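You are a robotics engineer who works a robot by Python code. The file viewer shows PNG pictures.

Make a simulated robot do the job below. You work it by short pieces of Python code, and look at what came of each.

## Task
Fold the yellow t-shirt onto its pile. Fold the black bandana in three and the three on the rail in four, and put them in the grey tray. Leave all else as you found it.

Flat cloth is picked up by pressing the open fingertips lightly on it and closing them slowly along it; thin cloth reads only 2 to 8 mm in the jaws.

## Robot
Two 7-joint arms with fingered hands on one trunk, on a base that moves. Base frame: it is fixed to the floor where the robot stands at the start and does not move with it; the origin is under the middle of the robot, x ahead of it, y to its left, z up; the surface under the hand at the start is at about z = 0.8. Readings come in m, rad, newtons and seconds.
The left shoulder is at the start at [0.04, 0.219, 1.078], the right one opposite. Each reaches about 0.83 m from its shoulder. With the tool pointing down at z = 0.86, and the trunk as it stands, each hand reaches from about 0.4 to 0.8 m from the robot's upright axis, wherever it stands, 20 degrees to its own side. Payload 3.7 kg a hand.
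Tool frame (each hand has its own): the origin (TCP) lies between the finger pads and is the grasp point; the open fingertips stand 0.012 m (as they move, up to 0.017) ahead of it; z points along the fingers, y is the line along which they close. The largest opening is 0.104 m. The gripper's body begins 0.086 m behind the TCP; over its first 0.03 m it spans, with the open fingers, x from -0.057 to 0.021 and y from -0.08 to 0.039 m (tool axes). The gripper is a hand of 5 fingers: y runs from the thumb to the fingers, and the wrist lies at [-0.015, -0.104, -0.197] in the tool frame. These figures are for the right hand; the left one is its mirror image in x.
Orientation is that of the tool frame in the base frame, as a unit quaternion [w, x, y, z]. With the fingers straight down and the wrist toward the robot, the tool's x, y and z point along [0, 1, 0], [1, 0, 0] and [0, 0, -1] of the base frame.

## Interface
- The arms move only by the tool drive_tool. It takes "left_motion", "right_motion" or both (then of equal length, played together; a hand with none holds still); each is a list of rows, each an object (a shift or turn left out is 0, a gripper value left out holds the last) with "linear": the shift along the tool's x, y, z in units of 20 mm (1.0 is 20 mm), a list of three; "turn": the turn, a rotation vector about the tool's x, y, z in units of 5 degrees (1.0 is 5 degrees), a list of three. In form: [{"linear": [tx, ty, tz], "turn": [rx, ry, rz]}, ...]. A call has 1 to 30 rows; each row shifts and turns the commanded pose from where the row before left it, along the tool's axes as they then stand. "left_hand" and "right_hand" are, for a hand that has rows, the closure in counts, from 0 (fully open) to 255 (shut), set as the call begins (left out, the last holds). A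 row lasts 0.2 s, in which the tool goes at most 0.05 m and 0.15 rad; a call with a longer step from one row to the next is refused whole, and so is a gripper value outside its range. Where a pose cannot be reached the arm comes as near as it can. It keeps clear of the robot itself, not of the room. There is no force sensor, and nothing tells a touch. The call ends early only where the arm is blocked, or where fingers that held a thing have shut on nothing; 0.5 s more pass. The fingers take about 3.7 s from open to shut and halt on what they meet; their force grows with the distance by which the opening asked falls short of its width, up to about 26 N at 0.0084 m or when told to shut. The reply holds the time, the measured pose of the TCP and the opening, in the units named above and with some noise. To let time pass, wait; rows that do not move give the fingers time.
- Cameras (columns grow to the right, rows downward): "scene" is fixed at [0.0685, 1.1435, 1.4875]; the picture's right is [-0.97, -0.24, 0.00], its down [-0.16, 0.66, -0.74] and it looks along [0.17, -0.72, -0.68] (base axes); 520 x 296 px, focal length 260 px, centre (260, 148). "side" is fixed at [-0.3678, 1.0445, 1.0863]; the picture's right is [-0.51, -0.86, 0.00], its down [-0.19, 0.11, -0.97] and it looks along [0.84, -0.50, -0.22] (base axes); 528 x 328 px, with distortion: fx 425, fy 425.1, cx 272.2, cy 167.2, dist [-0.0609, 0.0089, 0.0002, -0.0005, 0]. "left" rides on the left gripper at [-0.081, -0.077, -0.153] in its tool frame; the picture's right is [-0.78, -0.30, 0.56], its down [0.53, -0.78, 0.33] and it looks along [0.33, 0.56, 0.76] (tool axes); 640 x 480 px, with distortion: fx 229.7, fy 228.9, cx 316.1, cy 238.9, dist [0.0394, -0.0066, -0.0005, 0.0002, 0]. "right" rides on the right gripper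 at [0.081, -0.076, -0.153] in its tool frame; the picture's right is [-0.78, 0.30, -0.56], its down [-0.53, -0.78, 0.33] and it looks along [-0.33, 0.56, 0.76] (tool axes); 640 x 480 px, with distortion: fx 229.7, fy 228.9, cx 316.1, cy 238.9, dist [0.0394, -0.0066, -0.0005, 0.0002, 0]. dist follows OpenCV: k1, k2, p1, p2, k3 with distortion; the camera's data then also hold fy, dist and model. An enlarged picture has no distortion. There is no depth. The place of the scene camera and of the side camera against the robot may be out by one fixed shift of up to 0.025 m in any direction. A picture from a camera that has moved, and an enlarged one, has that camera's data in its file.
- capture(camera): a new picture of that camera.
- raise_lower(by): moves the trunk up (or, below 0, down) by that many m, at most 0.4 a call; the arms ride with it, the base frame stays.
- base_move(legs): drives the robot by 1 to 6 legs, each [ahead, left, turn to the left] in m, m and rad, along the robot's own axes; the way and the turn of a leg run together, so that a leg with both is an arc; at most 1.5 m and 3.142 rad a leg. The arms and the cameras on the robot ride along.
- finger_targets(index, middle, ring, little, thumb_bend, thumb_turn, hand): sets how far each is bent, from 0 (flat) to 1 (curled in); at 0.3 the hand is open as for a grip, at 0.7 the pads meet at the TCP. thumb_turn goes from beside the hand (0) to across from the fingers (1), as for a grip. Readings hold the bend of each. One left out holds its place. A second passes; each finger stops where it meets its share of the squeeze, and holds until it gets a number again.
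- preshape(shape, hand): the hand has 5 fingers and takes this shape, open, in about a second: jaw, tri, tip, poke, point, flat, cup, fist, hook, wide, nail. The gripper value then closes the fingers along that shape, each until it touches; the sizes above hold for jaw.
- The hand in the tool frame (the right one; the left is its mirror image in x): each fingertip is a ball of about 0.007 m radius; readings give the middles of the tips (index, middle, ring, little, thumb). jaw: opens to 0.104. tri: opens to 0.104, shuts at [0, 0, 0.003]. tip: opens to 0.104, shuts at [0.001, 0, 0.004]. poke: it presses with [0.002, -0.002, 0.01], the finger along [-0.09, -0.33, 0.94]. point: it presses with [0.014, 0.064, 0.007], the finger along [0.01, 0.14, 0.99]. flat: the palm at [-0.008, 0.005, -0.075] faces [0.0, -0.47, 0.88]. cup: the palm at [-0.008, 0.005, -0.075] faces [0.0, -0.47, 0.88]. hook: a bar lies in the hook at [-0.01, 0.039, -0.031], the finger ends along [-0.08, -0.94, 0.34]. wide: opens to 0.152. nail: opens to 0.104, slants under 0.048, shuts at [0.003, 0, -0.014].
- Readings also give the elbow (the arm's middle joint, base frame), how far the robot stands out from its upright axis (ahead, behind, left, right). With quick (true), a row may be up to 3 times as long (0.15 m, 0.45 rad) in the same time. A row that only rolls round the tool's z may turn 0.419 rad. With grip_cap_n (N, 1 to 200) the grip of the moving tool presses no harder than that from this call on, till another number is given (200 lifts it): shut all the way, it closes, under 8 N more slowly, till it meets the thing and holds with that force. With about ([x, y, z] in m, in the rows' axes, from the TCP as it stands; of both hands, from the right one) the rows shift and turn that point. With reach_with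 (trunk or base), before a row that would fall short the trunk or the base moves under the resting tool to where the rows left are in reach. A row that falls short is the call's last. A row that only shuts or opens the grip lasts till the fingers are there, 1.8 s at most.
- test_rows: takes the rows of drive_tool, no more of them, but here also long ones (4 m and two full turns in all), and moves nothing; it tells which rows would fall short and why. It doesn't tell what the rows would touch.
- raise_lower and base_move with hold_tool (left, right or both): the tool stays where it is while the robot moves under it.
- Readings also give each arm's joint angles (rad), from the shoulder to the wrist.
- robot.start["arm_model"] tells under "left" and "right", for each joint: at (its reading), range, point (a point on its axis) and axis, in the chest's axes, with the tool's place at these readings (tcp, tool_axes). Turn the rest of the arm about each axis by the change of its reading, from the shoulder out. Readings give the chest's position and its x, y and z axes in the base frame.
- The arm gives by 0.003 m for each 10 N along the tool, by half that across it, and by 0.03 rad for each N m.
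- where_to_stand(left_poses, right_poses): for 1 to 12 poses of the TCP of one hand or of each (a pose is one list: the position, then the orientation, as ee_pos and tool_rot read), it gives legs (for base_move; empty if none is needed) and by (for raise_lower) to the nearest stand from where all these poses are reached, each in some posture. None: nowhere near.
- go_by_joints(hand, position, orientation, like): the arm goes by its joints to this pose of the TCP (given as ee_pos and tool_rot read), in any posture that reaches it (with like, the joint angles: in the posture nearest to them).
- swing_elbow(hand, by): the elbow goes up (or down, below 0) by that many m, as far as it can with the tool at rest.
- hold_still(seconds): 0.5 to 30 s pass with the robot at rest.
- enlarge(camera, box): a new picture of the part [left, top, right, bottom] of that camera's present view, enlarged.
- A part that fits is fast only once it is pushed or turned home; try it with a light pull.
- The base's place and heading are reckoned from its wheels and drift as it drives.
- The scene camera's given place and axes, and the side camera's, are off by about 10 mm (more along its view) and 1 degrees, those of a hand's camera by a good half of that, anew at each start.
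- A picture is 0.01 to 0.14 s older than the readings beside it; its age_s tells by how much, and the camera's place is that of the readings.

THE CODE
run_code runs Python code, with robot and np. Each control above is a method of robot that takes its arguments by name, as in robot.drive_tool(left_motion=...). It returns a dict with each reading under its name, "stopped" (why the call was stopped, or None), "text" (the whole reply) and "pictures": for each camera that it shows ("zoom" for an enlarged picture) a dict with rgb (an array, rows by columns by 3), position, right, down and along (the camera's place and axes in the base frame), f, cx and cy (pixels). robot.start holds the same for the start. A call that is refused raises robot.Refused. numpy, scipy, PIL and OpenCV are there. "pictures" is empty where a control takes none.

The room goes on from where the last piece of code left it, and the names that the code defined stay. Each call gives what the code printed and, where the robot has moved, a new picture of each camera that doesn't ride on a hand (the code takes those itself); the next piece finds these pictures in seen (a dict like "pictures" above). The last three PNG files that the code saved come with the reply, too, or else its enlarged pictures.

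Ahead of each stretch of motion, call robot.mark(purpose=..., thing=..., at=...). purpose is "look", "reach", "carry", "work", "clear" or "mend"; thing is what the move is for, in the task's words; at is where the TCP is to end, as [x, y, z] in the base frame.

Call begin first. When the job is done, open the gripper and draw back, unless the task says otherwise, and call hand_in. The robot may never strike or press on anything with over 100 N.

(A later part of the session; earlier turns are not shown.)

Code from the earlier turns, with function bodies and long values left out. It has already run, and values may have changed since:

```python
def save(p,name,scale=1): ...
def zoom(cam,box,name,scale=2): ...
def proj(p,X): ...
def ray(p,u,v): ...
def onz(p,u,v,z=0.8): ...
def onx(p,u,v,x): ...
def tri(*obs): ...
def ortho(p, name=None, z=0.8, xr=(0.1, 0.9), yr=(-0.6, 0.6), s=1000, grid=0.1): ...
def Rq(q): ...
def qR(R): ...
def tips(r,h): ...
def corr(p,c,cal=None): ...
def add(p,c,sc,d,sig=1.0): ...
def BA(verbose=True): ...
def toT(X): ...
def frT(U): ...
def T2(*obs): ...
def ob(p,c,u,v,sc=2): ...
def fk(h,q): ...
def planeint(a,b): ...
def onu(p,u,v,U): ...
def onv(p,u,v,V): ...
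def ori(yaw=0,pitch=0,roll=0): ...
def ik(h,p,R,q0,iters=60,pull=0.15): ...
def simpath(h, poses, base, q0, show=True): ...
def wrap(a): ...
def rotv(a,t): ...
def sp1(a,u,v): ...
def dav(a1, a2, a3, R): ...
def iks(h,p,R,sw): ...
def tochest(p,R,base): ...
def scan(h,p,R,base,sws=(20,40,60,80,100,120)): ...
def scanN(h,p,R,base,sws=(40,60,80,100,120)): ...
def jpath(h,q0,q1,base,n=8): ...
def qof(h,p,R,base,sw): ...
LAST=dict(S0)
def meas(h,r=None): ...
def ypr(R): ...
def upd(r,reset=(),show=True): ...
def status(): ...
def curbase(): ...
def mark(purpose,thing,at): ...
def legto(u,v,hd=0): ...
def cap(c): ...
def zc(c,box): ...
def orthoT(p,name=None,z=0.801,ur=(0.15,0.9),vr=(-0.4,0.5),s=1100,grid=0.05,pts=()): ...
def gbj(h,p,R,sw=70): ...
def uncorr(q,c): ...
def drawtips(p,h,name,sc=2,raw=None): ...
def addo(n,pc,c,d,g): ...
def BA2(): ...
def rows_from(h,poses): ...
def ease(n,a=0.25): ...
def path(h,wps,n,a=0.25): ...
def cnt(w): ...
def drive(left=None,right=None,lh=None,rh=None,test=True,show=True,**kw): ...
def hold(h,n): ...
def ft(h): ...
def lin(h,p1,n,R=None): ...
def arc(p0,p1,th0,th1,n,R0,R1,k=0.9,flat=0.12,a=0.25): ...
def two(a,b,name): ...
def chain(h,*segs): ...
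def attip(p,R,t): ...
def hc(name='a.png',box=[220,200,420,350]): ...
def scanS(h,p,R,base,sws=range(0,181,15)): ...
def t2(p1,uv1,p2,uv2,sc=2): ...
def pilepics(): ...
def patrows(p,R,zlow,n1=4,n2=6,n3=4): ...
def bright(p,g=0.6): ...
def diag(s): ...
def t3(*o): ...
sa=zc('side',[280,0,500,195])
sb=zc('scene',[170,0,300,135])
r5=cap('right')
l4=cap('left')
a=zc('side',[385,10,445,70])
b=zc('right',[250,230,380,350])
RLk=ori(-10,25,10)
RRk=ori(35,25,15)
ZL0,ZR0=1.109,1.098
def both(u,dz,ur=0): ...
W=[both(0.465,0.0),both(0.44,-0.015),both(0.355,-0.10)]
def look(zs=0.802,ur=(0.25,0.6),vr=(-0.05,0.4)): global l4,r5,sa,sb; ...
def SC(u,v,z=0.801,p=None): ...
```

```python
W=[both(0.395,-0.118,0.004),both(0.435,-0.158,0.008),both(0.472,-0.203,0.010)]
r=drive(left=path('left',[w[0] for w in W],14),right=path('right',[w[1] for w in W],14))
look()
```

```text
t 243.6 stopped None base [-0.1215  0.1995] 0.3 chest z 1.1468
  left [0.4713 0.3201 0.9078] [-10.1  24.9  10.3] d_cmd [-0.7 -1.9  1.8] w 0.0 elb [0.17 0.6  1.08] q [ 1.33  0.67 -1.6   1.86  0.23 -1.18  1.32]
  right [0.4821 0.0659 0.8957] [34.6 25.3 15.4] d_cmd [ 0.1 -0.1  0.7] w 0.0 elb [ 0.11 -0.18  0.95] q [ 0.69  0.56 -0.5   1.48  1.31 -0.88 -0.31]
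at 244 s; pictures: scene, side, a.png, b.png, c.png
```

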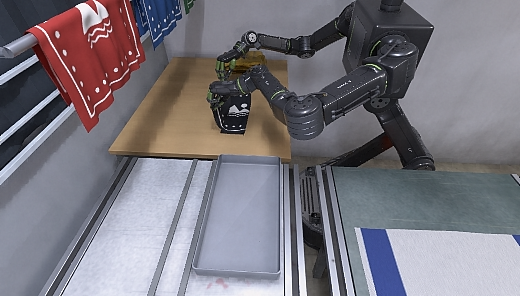

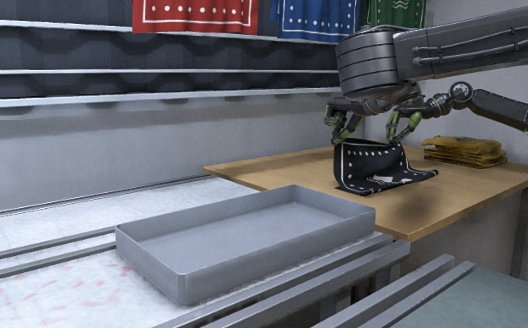

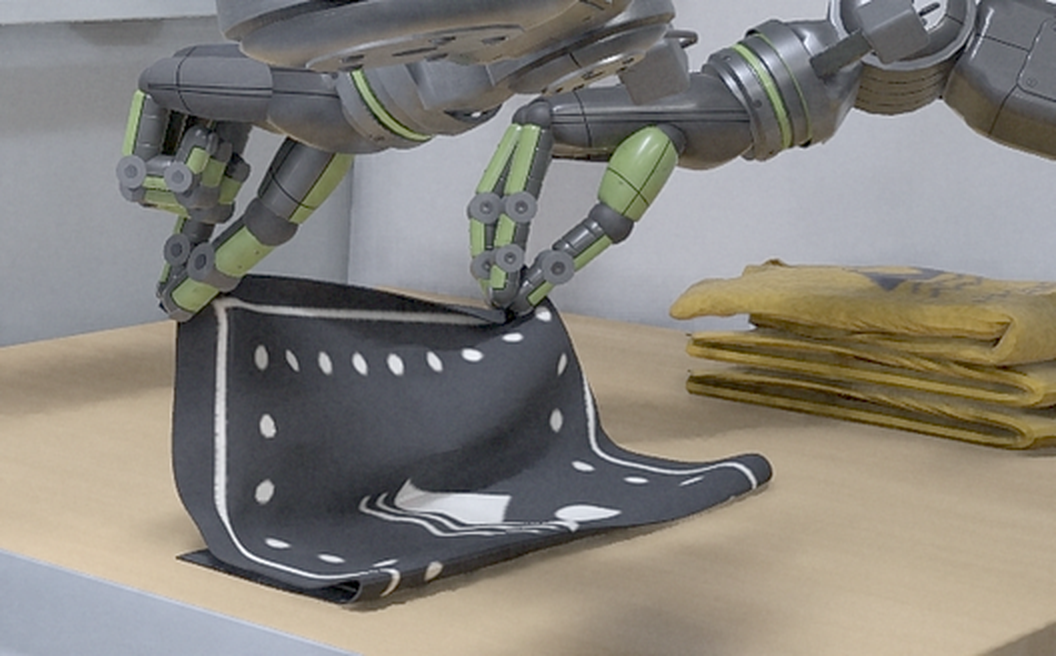

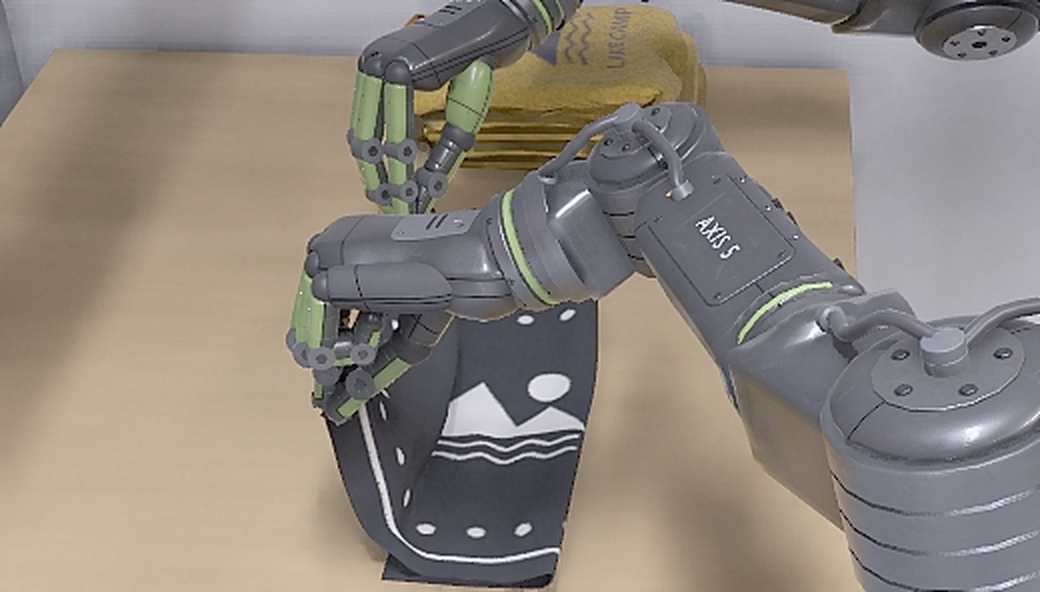

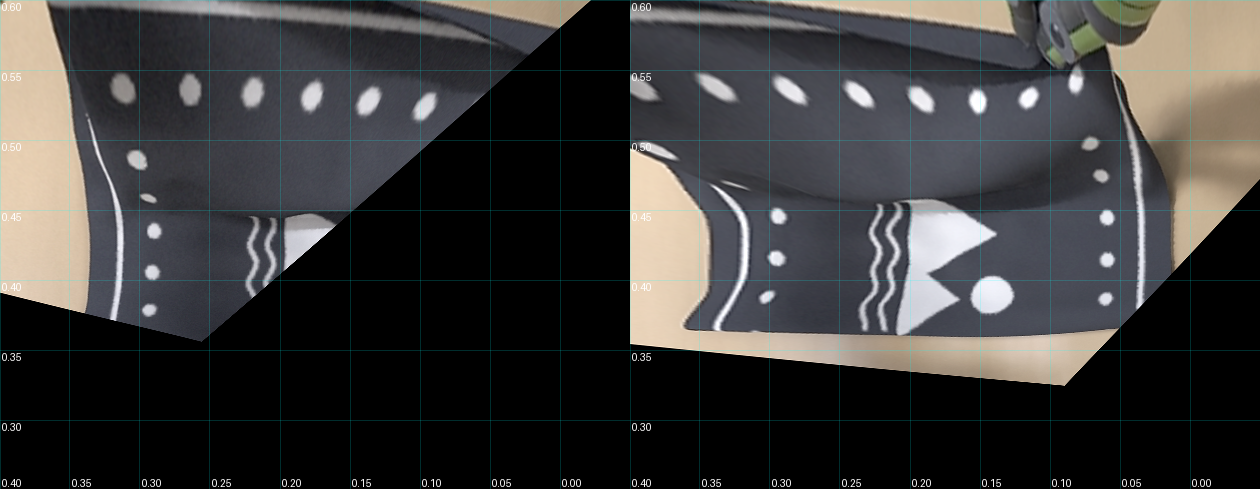

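```python
wl=[((0.435,0.322,0.878),ori(-10,31,7)),((0.398,0.322,0.845),ori(-10,37,3)),((0.376,0.322,0.824),ori(-10,42,0))]
wr=[((0.452,0.066,0.874),ori(33,28,12)),((0.426,0.066,0.852),ori(31,32,9)),((0.410,0.066,0.838),ori(30,35,6))]
simpath('left',wl,curbase(),LAST['left_joint angles']); simpath('right',wr,curbase(),LAST['right_joint angles'])
r=drive(left=path('left',wl,13),right=path('right',wr,13))
look(zs=0.806)
```

```text
left [0.435 0.322 0.878] err 0.000 q [ 1.18  0.75 -1.63  1.98 -0.06 -1.16  1.5 ] elb [0.14 0.61 1.05] wr [0.25 0.35 0.99]
left [0.398 0.322 0.845] err 0.000 q [ 1.02  0.81 -1.67  2.04 -0.39 -1.14  1.69] elb [0.11 0.63 1.02] wr [0.2  0.36 0.94]
left [0.376 0.322 0.824] err 0.000 q [ 0.9   0.84 -1.7   2.03 -0.64 -1.12  1.84] elb [0.09 0.64 1.01] wr [0.17 0.37 0.9 ]
right [0.452 0.066 0.874] err 0.000 q [ 0.53  0.61 -0.5   1.66  1.16 -0.75 -0.2 ] elb [ 0.07 -0.2   0.93] wr [ 0.33 -0.08  0.99]
right [0.426 0.066 0.852] err 0.000 q [ 0.36  0.63 -0.47  1.79  0.98 -0.61 -0.12] elb [ 0.03 -0.2   0.91] wr [ 0.29 -0.07  0.96]
right [0.41  0.066 0.838] err 0.000 q [ 0.24  0.6  -0.43  1.85  0.82 -0.52 -0.07] elb [ 0.   -0.2   0.89] wr [ 0.26 -0.06  0.94]
t 246.7 stopped None base [-0.1215  0.1995] 0.3 chest z 1.1461
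  left [0.3765 0.3199 0.8266] [-10.   42.1   0.3] d_cmd [ 0.5 -2.1  2.6] w 0.0 elb [0.09 0.64 1.  ] q [ 0.91  0.83 -1.68  2.03 -0.63 -1.13  1.82]
  right [0.4103 0.0657 0.839 ] [29.9 35.2  6.2] d_cmd [ 0.3 -0.3  1. ] w 0.0 elb [-0.   -0.19  0.89] q [ 0.23  0.59 -0.41  1.85  0.85 -0.54 -0.11]
at 247 s; pictures: scene, side, a.png, b.png, c.png
```

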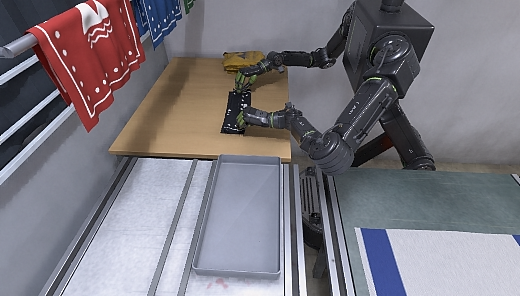

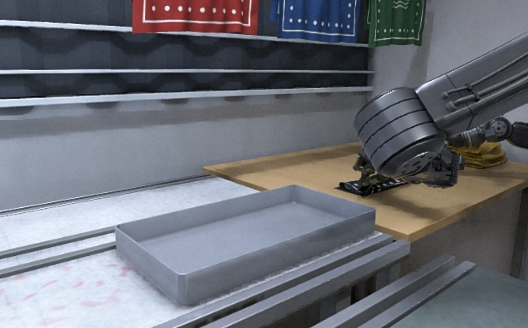

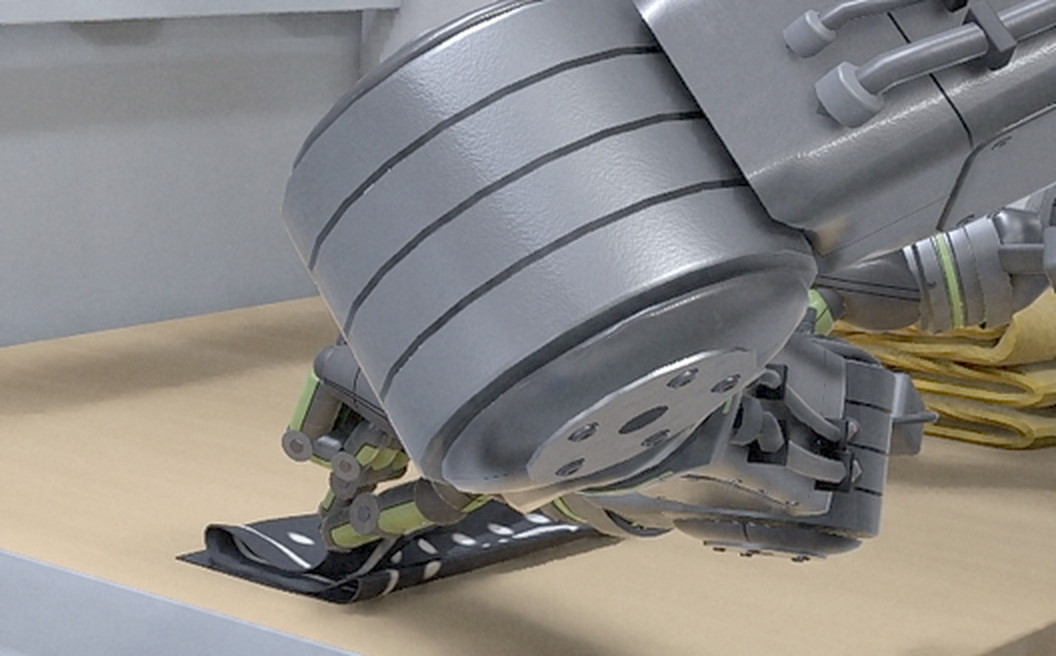

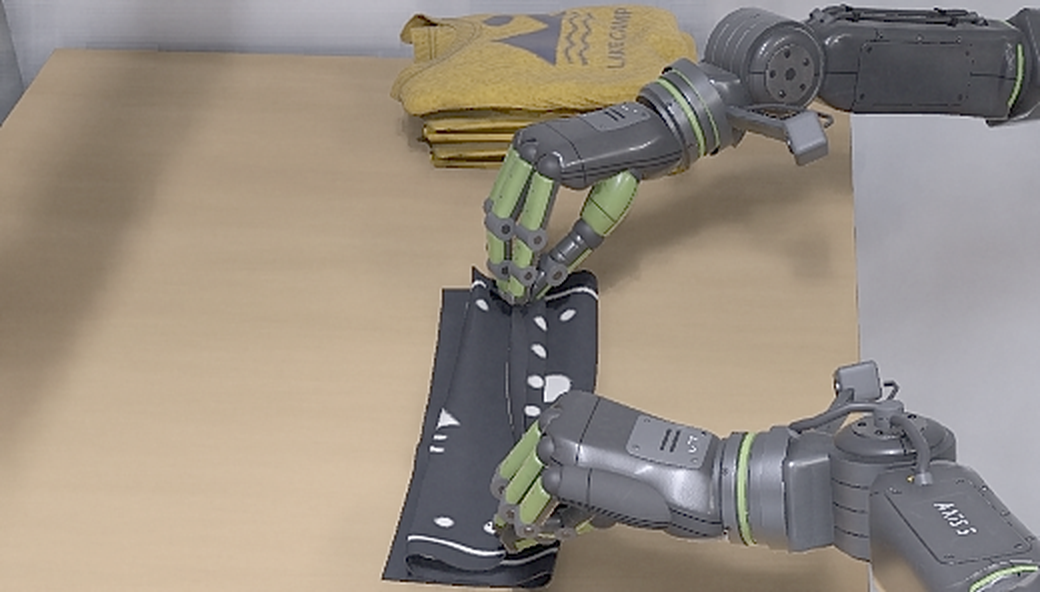

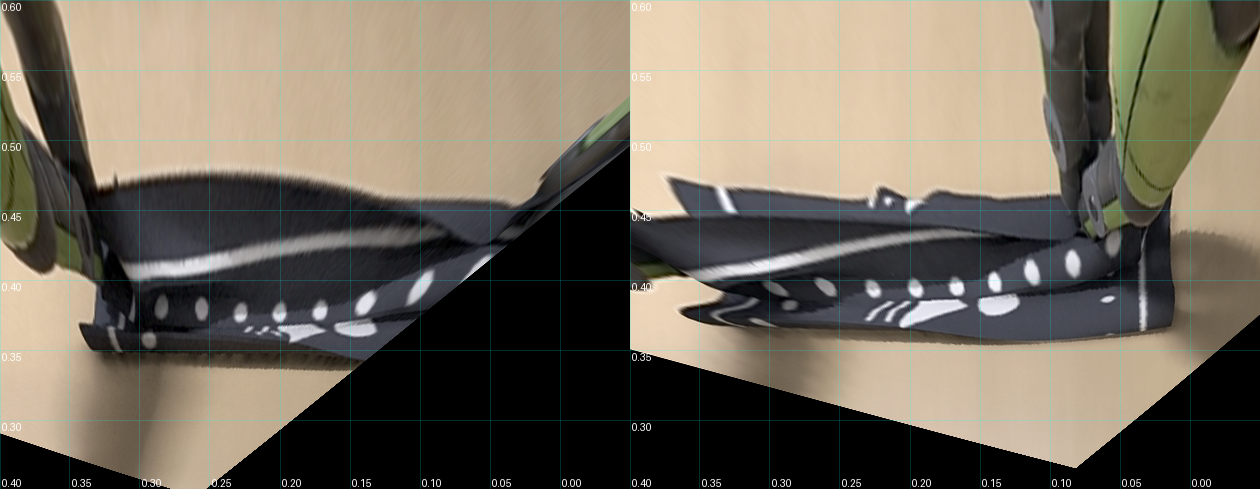

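```python
mark('mend','black bandana',(0.408,0.322,0.826))
wl=[((0.40,0.322,0.845),ori(-10,42,0)),((0.418,0.322,0.845),None),((0.408,0.322,0.826),None)]
wr=[((0.434,0.066,0.856),ori(30,35,6)),((0.452,0.066,0.856),None),((0.442,0.066,0.84),None)]
r=drive(left=path('left',wl,10),right=path('right',wr,10))
look(zs=0.806)
```

```text
t 249.2 stopped None base [-0.1215  0.1995] 0.3 chest z 1.1464
  left [0.4083 0.3206 0.828 ] [-9.9 42.1  0.3] d_cmd [ 0.3 -1.4  2. ] w 0.0 elb [0.11 0.63 1.01] q [ 0.96  0.8  -1.68  1.94 -0.58 -1.07  1.83]
  right [0.442  0.0663 0.8397] [29.8 35.2  6.3] d_cmd [-0.   0.3 -0.3] w 0.0 elb [ 0.03 -0.19  0.9 ] q [ 0.34  0.57 -0.45  1.73  0.92 -0.52 -0.17]
at 249 s; pictures: scene, side, a.png, b.png, c.png
```

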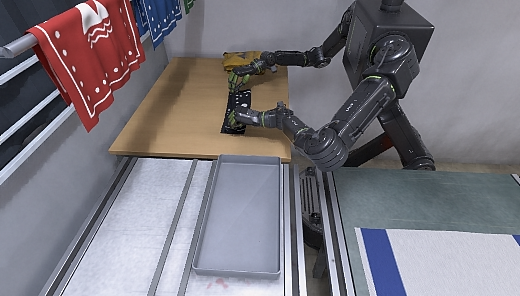

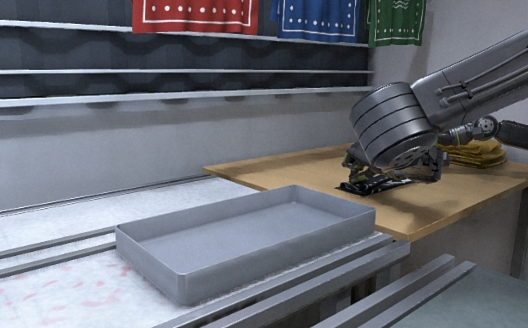

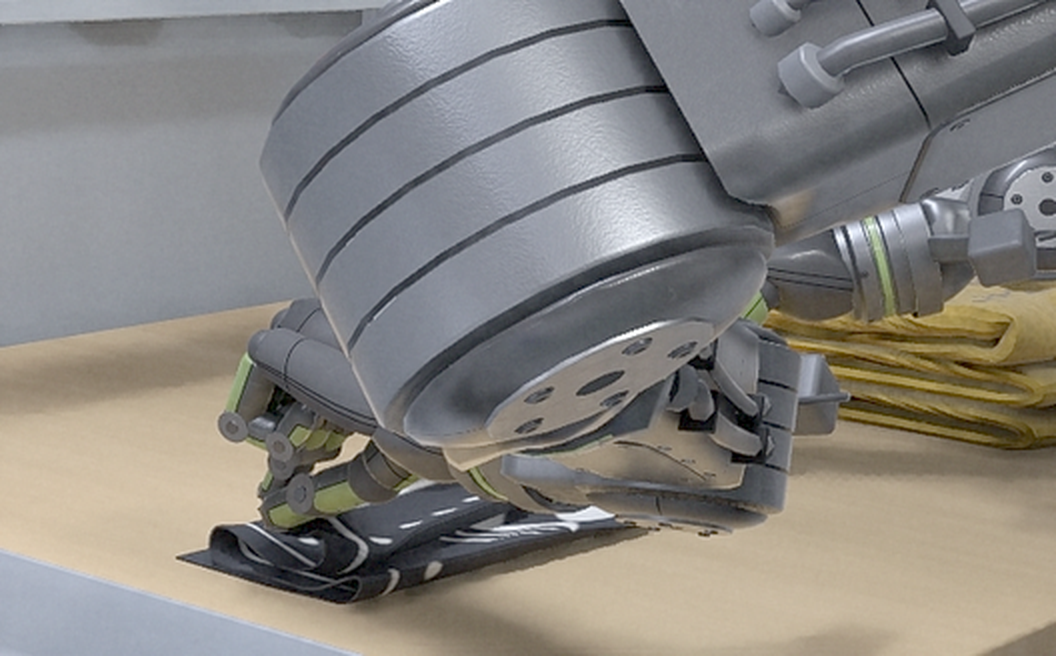

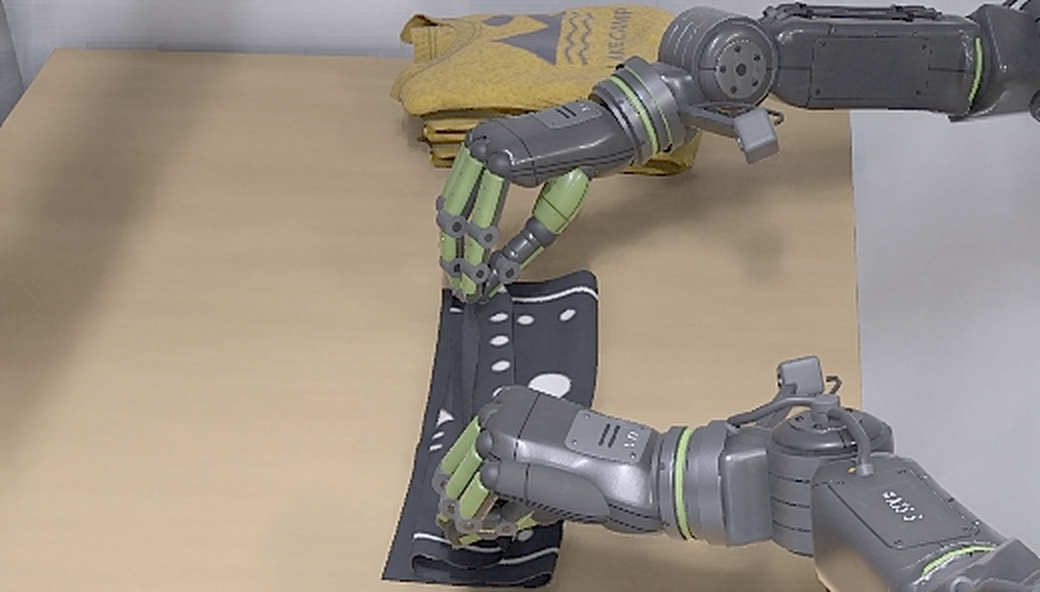

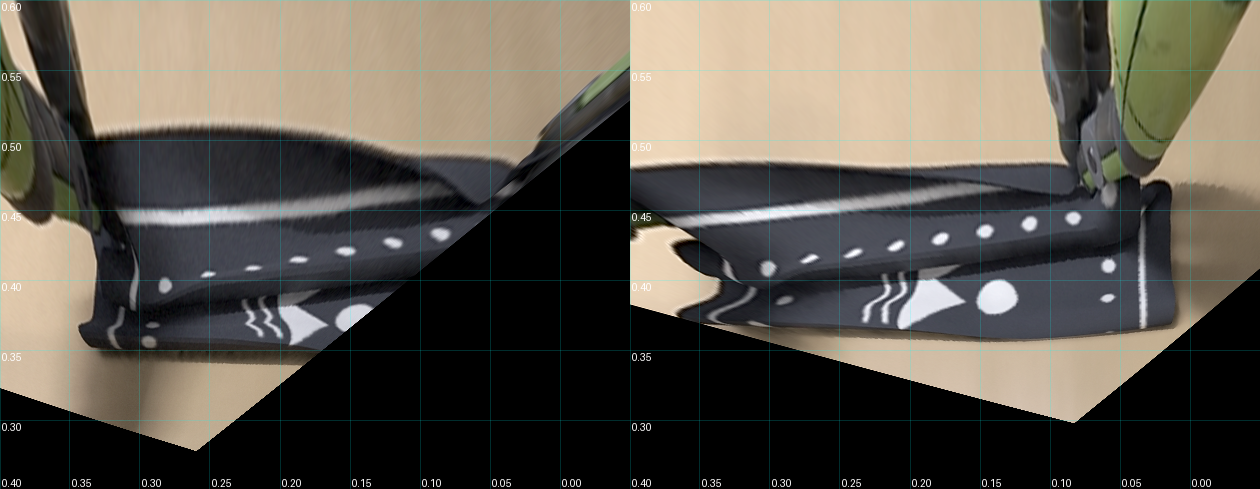

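```python
wl=[((0.43,0.322,0.88),ori(-10,38,0)),((0.488,0.322,0.897),ori(-10,33,0))]
wr=[((0.455,0.066,0.88),ori(30,33,6)),((0.498,0.066,0.888),ori(30,30,8))]
r=drive(left=path('left',wl,9),right=path('right',wr,9),show=False)
wl=[((0.47,0.322,0.872),ori(-10,37,0)),((0.445,0.322,0.85),ori(-10,40,0))]
wr=[((0.485,0.066,0.866),ori(30,33,7)),((0.467,0.066,0.851),ori(30,35,6))]
r=drive(left=path('left',wl,7),right=path('right',wr,7))
look(zs=0.806)
```

```text
t 253.4 stopped None base [-0.1215  0.1995] 0.3 chest z 1.1456
  left [0.4449 0.3202 0.8519] [-10.2  39.9  -0.1] d_cmd [-0.1 -1.8  1.9] w 0.0 elb [0.12 0.62 1.03] q [ 1.05  0.78 -1.63  1.89 -0.41 -0.98  1.75]
  right [0.4674 0.066  0.8516] [29.9 35.1  6.5] d_cmd [0.4 0.  0.6] w 0.0 elb [ 0.05 -0.18  0.9 ] q [ 0.43  0.55 -0.46  1.65  0.97 -0.55 -0.21]
at 254 s; pictures: scene, side, a.png, b.png, c.png
```

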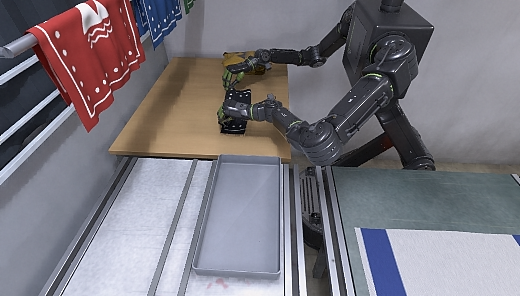

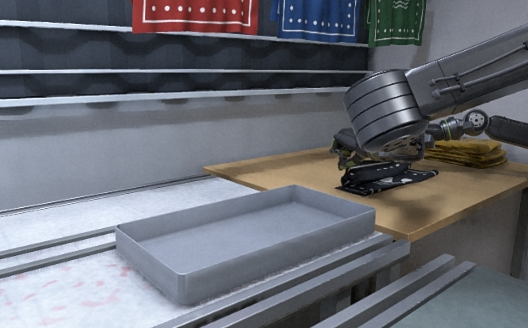

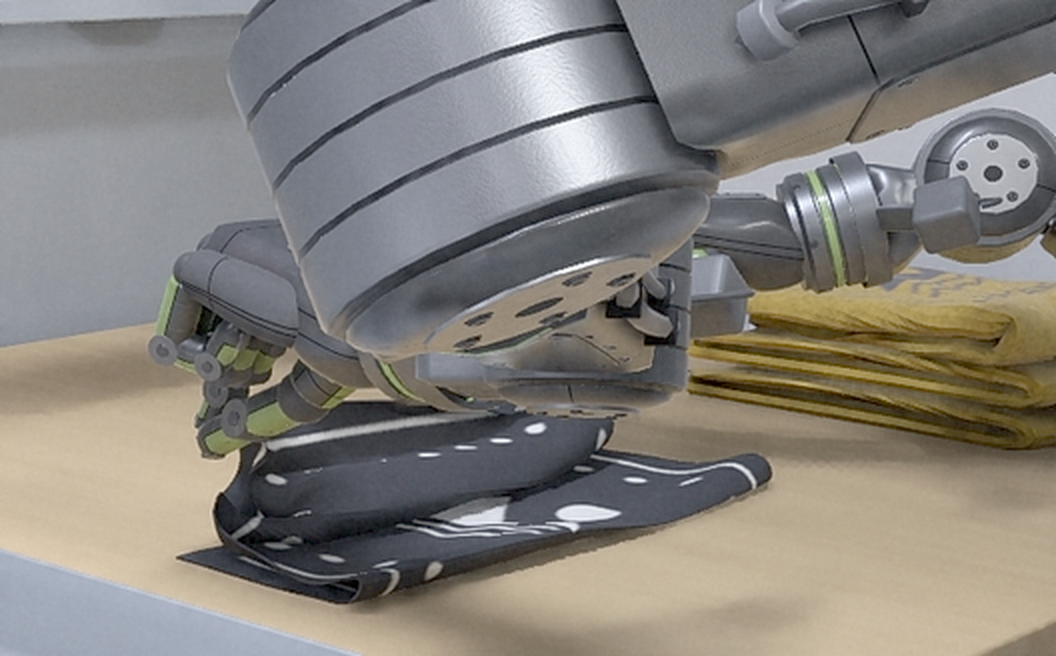

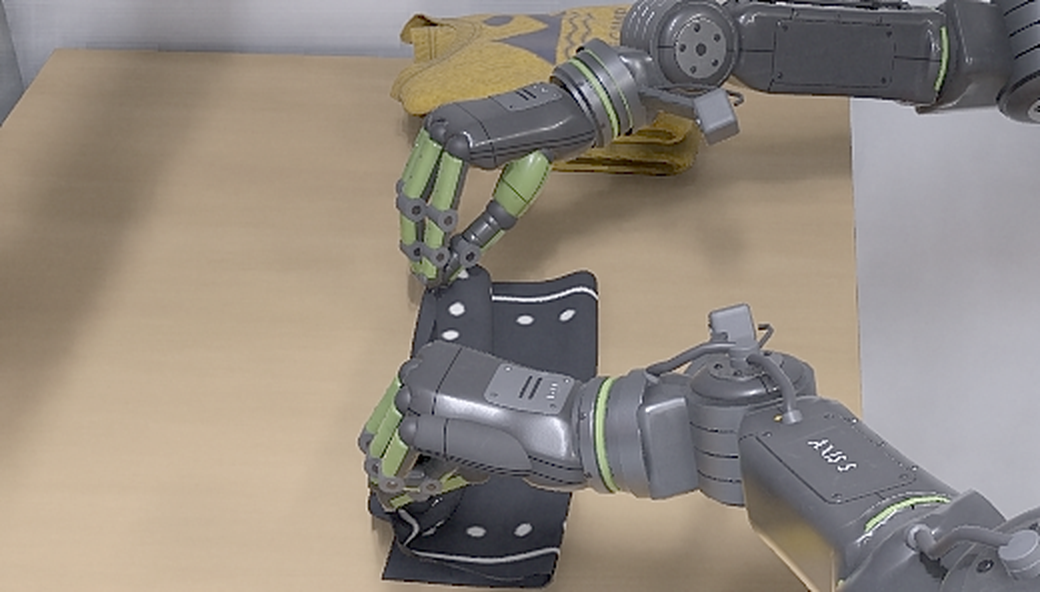

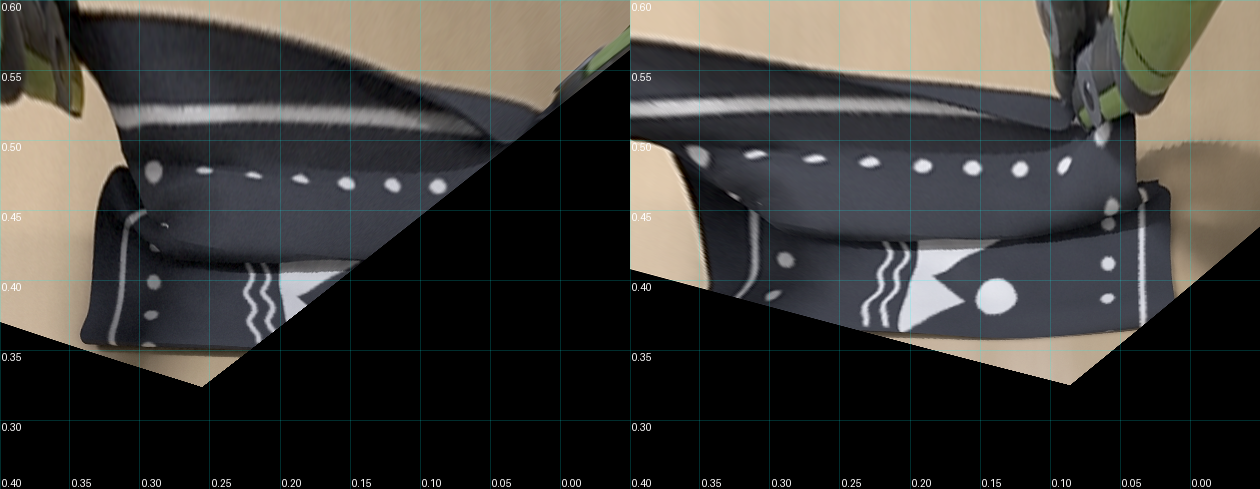

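```python
wl=[((0.49,0.322,0.885),ori(-10,30,0)),((0.535,0.322,0.862),ori(-10,18,0)),((0.562,0.322,0.826),ori(-10,8,0))]
wr=[((0.485,0.066,0.875),ori(30,28,6)),((0.512,0.066,0.858),ori(30,20,6)),((0.532,0.066,0.836),ori(30,12,6))]
simpath('left',wl,curbase(),LAST['left_joint angles']); simpath('right',wr,curbase(),LAST['right_joint angles'])
r=drive(left=path('left',wl,13),right=path('right',wr,13))
look(zs=0.804)
```

```text
left [0.49  0.322 0.885] err 0.000 q [ 1.27  0.73 -1.65  1.77  0.07 -0.87  1.52] elb [0.15 0.61 1.07] wr [0.31 0.37 1.  ]
left [0.535 0.322 0.862] err 0.000 q [ 1.41  0.58 -1.74  1.45  0.52 -0.72  1.27] elb [0.19 0.57 1.1 ] wr [0.38 0.36 1.02]
left [0.562 0.322 0.826] err 0.000 q [ 1.44  0.41 -1.84  1.1   0.96 -0.62  0.94] elb [0.21 0.52 1.1 ] wr [0.44 0.36 1.01]
right [0.485 0.066 0.875] err 0.000 q [ 0.57  0.51 -0.47  1.61  0.9  -0.78 -0.11] elb [ 0.09 -0.17  0.92] wr [ 0.34 -0.06  1.  ]
right [0.512 0.066 0.858] err 0.000 q [ 0.71  0.45 -0.54  1.41  0.91 -0.88 -0.13] elb [ 0.12 -0.15  0.94] wr [ 0.39 -0.05  1.01]
right [0.532 0.066 0.836] err 0.000 q [ 0.84  0.37 -0.6   1.19  0.93 -0.96 -0.18] elb [ 0.15 -0.13  0.96] wr [ 0.43 -0.04  1.  ]
t 256.7 stopped None base [-0.1215  0.1995] 0.3 chest z 1.146
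  left [0.5621 0.3199 0.8277] [-10.    8.1   0.1] d_cmd [ 0.1 -2.1  1.7] w 0.0 elb [0.21 0.53 1.1 ] q [ 1.43  0.42 -1.79  1.13  0.92 -0.65  0.94]
  right [0.5329 0.066  0.837 ] [30.  12.5  6.2] d_cmd [0.9 0.  1. ] w 0.0 elb [ 0.15 -0.13  0.96] q [ 0.83  0.38 -0.6   1.21  0.94 -0.95 -0.18]
at 257 s; pictures: scene, side, a.png, b.png, c.png
```

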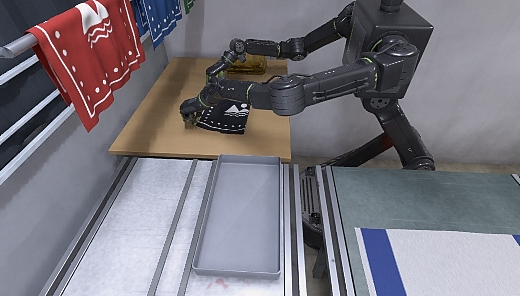

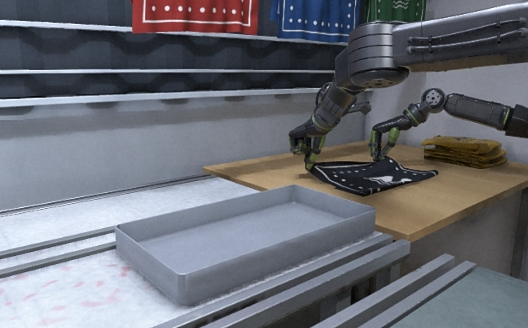

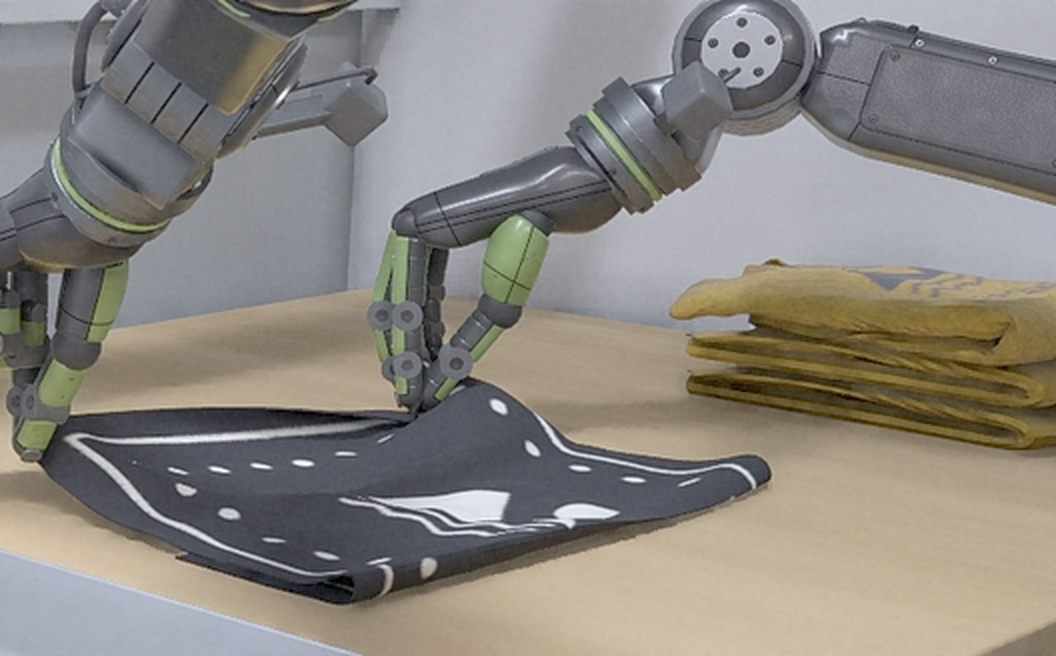

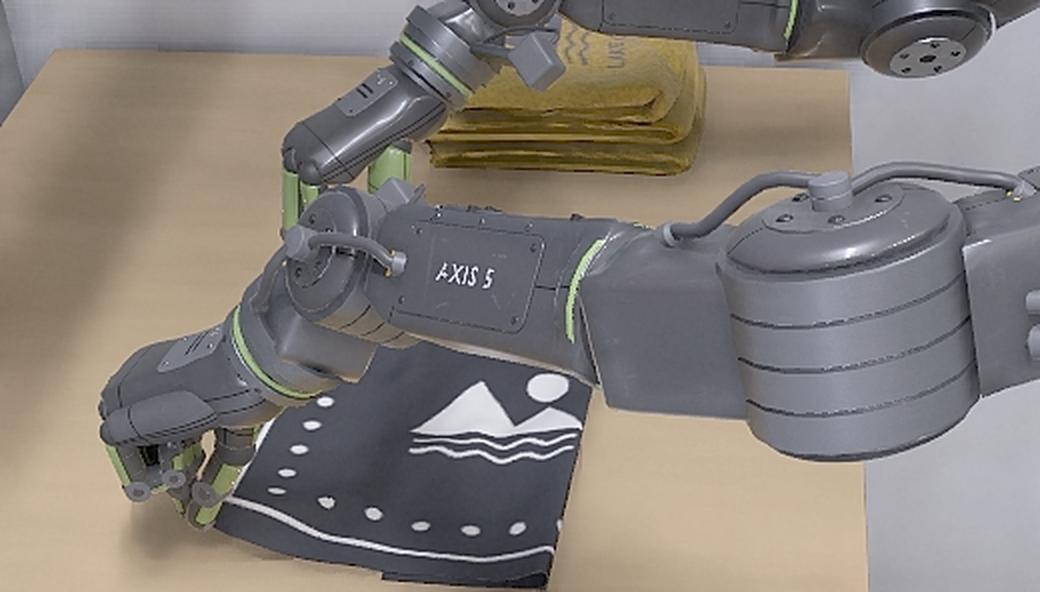

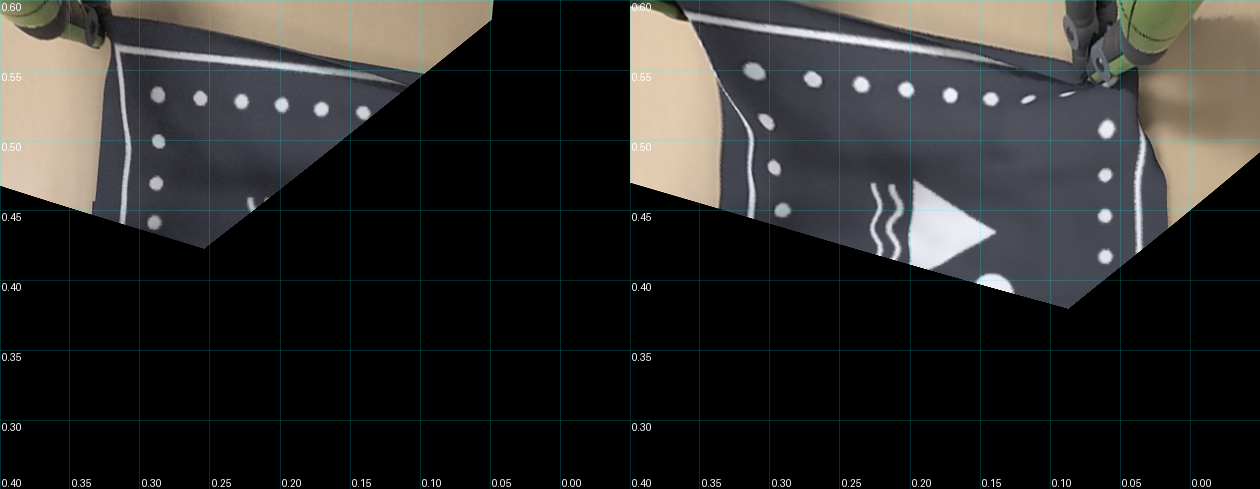

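```python
AL=((0.562,0.322,0.826),(0.402,0.322,0.826)); AR=((0.532,0.066,0.836),(0.425,0.066,0.84))
r=drive(left=arc(*AL,0,150,13,ori(-10,8,0),ori(-10,45,0),k=0.8,flat=0.1),right=arc(*AR,0,150,13,ori(30,12,6),ori(30,40,6),k=0.75,flat=0.1))
look(zs=0.806)
```

```text
t 259.8 stopped None base [-0.1215  0.1995] 0.3 chest z 1.1459
  left [0.418  0.3207 0.8576] [-10.   38.9   0.2] d_cmd [ 0.  -1.3  2. ] w 0.0 elb [0.12 0.63 1.03] q [ 1.08  0.82 -1.68  2.   -0.39 -1.05  1.74]
  right [0.4356 0.0653 0.8584] [29.9 35.4  6.2] d_cmd [-0.  -0.7  0.1] w 0.0 elb [ 0.02 -0.19  0.9 ] q [ 0.33  0.58 -0.43  1.8   0.87 -0.57 -0.1 ]
at 260 s; pictures: scene, side, a.png, b.png, c.png
```

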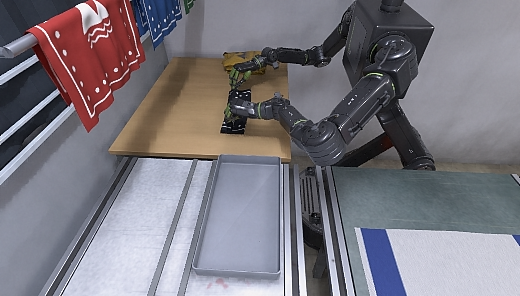

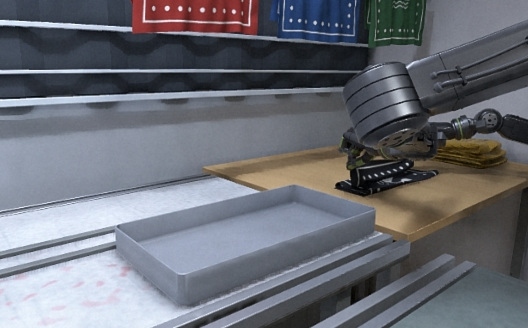

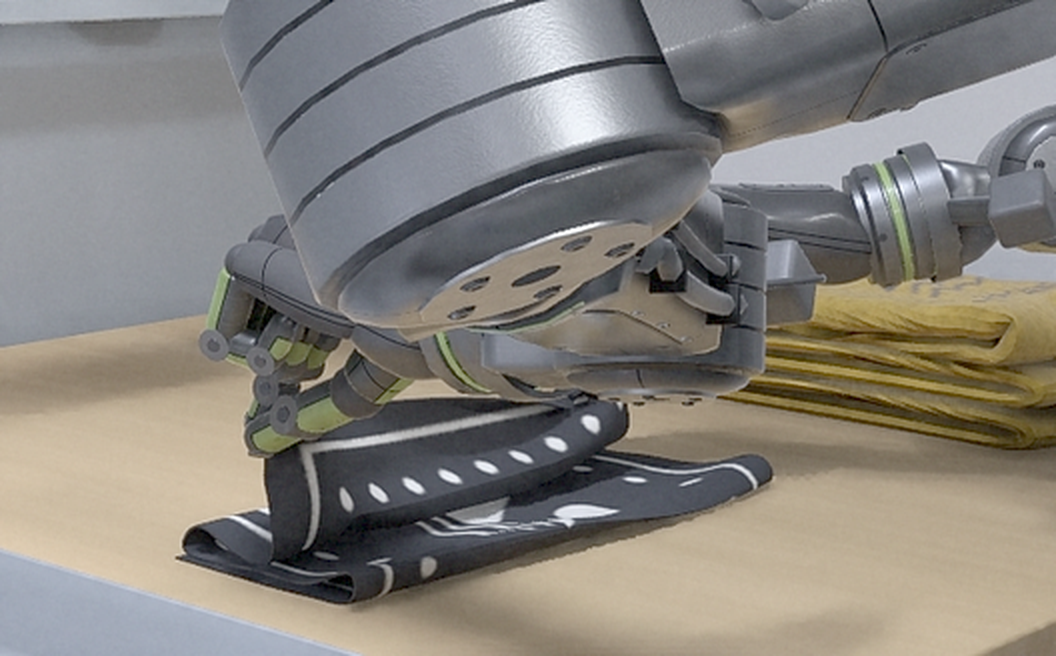

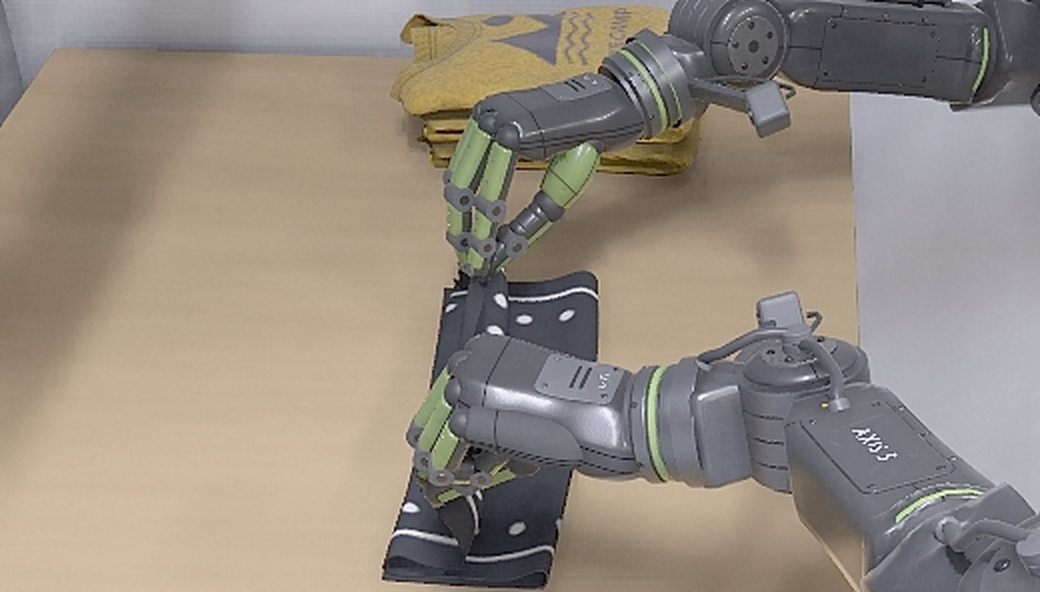

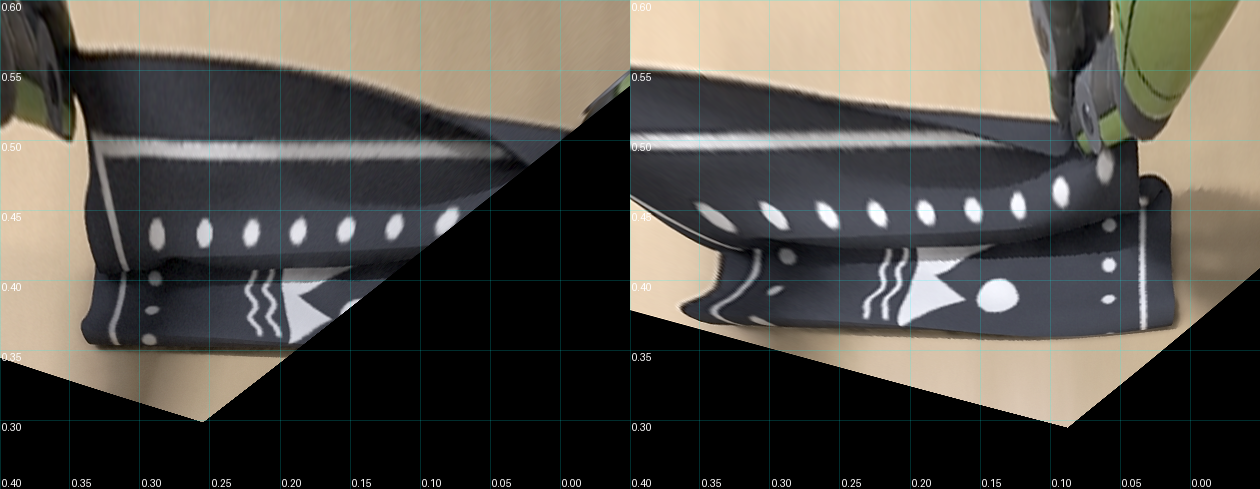

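```python
mark('work','black bandana',(0.376,0.322,0.824))
wl=[((0.394,0.322,0.845),ori(-10,42,0)),((0.377,0.322,0.825),ori(-10,46,0))]
wr=[((0.425,0.066,0.85),ori(30,38,6)),((0.416,0.066,0.838),ori(30,42,6))]
r=drive(left=path('left',wl,7),right=path('right',wr,7))
look(zs=0.806)
```

```text
t 261.8 stopped None base [-0.1215  0.1995] 0.3 chest z 1.1464
  left [0.3772 0.3203 0.8266] [-10.2  46.1   0.1] d_cmd [ 0.2 -1.7  1.6] w 0.0 elb [0.09 0.63 1.  ] q [ 0.91  0.82 -1.73  2.   -0.74 -1.16  1.9 ]
  right [0.416  0.0658 0.8385] [30.  42.   6.3] d_cmd [-0.  -0.2  0.5] w 0.0 elb [-0.01 -0.2   0.9 ] q [ 0.22  0.63 -0.47  1.8   0.96 -0.31 -0.22]
at 262 s; pictures: scene, side, a.png, b.png, c.png
```

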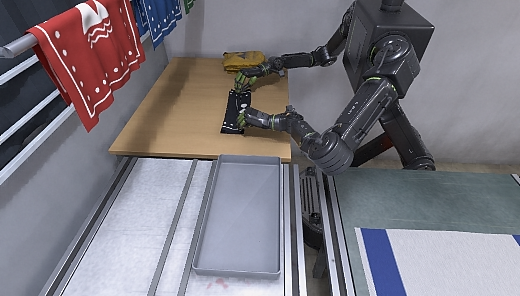

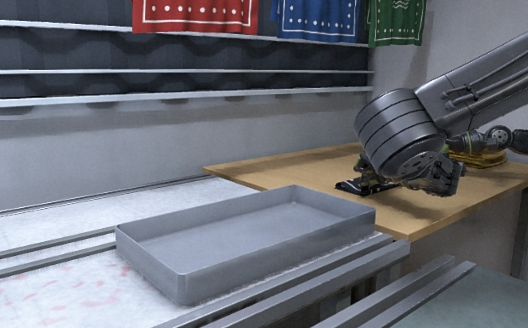

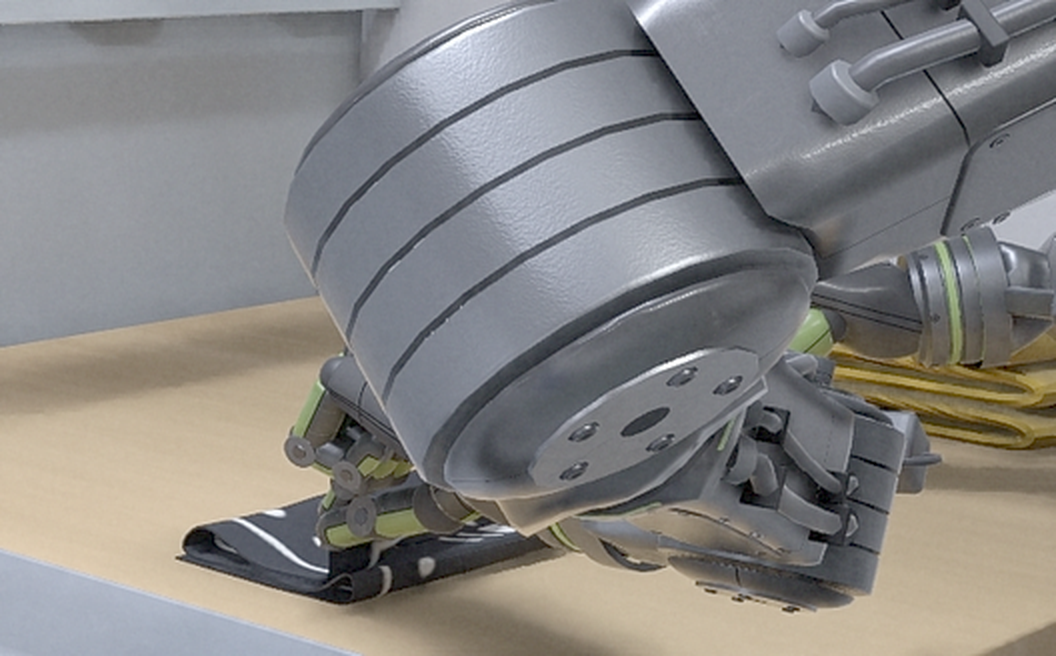

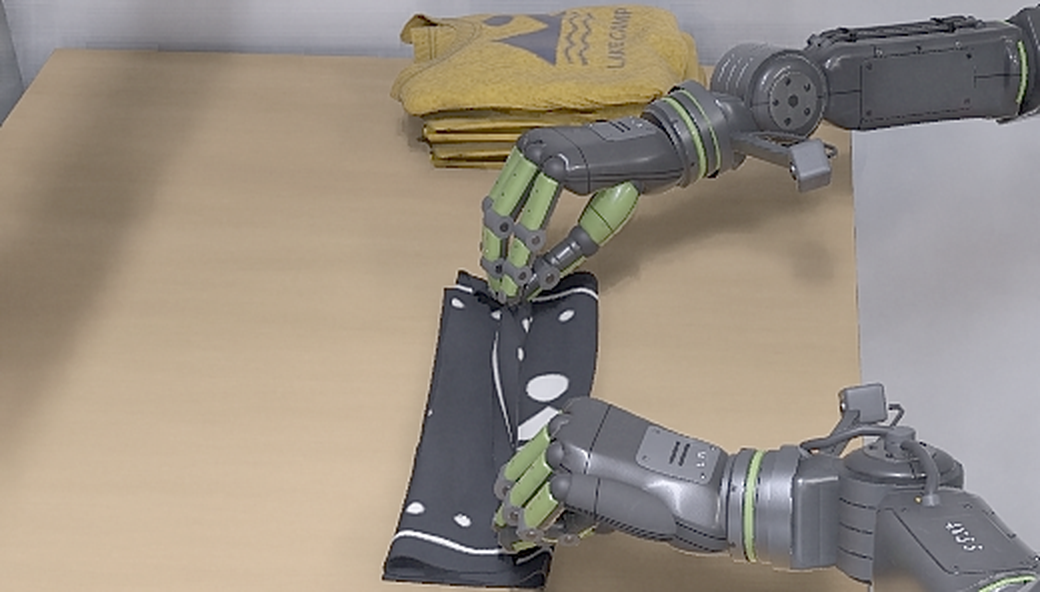

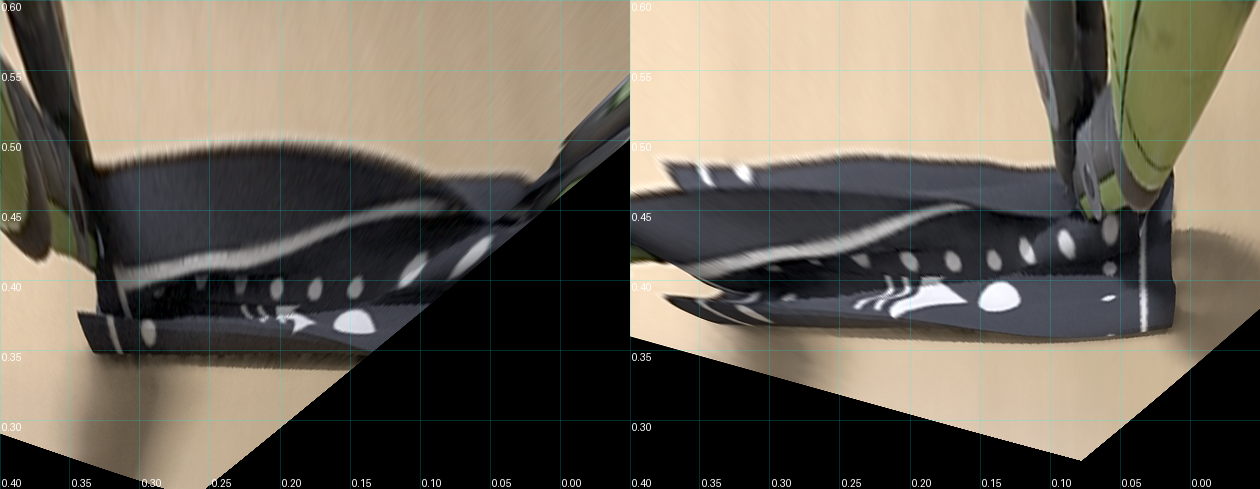

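```python
status()
```

```text
t 261.8 stopped None base [-0.1215  0.1995] 0.3 chest z 1.1464
  left [0.3772 0.3203 0.8266] [-10.2  46.1   0.1] d_cmd [ 0.2 -1.7  1.6] w 0.0 elb [0.09 0.63 1.  ] q [ 0.91  0.82 -1.73  2.   -0.74 -1.16  1.9 ]
  right [0.416  0.0658 0.8385] [30.  42.   6.3] d_cmd [-0.  -0.2  0.5] w 0.0 elb [-0.01 -0.2   0.9 ] q [ 0.22  0.63 -0.47  1.8   0.96 -0.31 -0.22]
at 262 s; pictures: none, as the robot has not moved
```

```python
look()
print(ft('left').round(3)); print(ft('right').round(3))
```

```text
[[0.38  0.317 0.826]
 [0.335 0.337 0.865]
 [0.332 0.354 0.869]
 [0.33  0.367 0.872]
 [0.376 0.324 0.82 ]]
[[0.418 0.075 0.839]
 [0.427 0.061 0.836]
 [0.431 0.043 0.836]
 [0.435 0.027 0.846]
 [0.416 0.066 0.834]]
at 262 s; pictures: a.png, b.png, c.png
```

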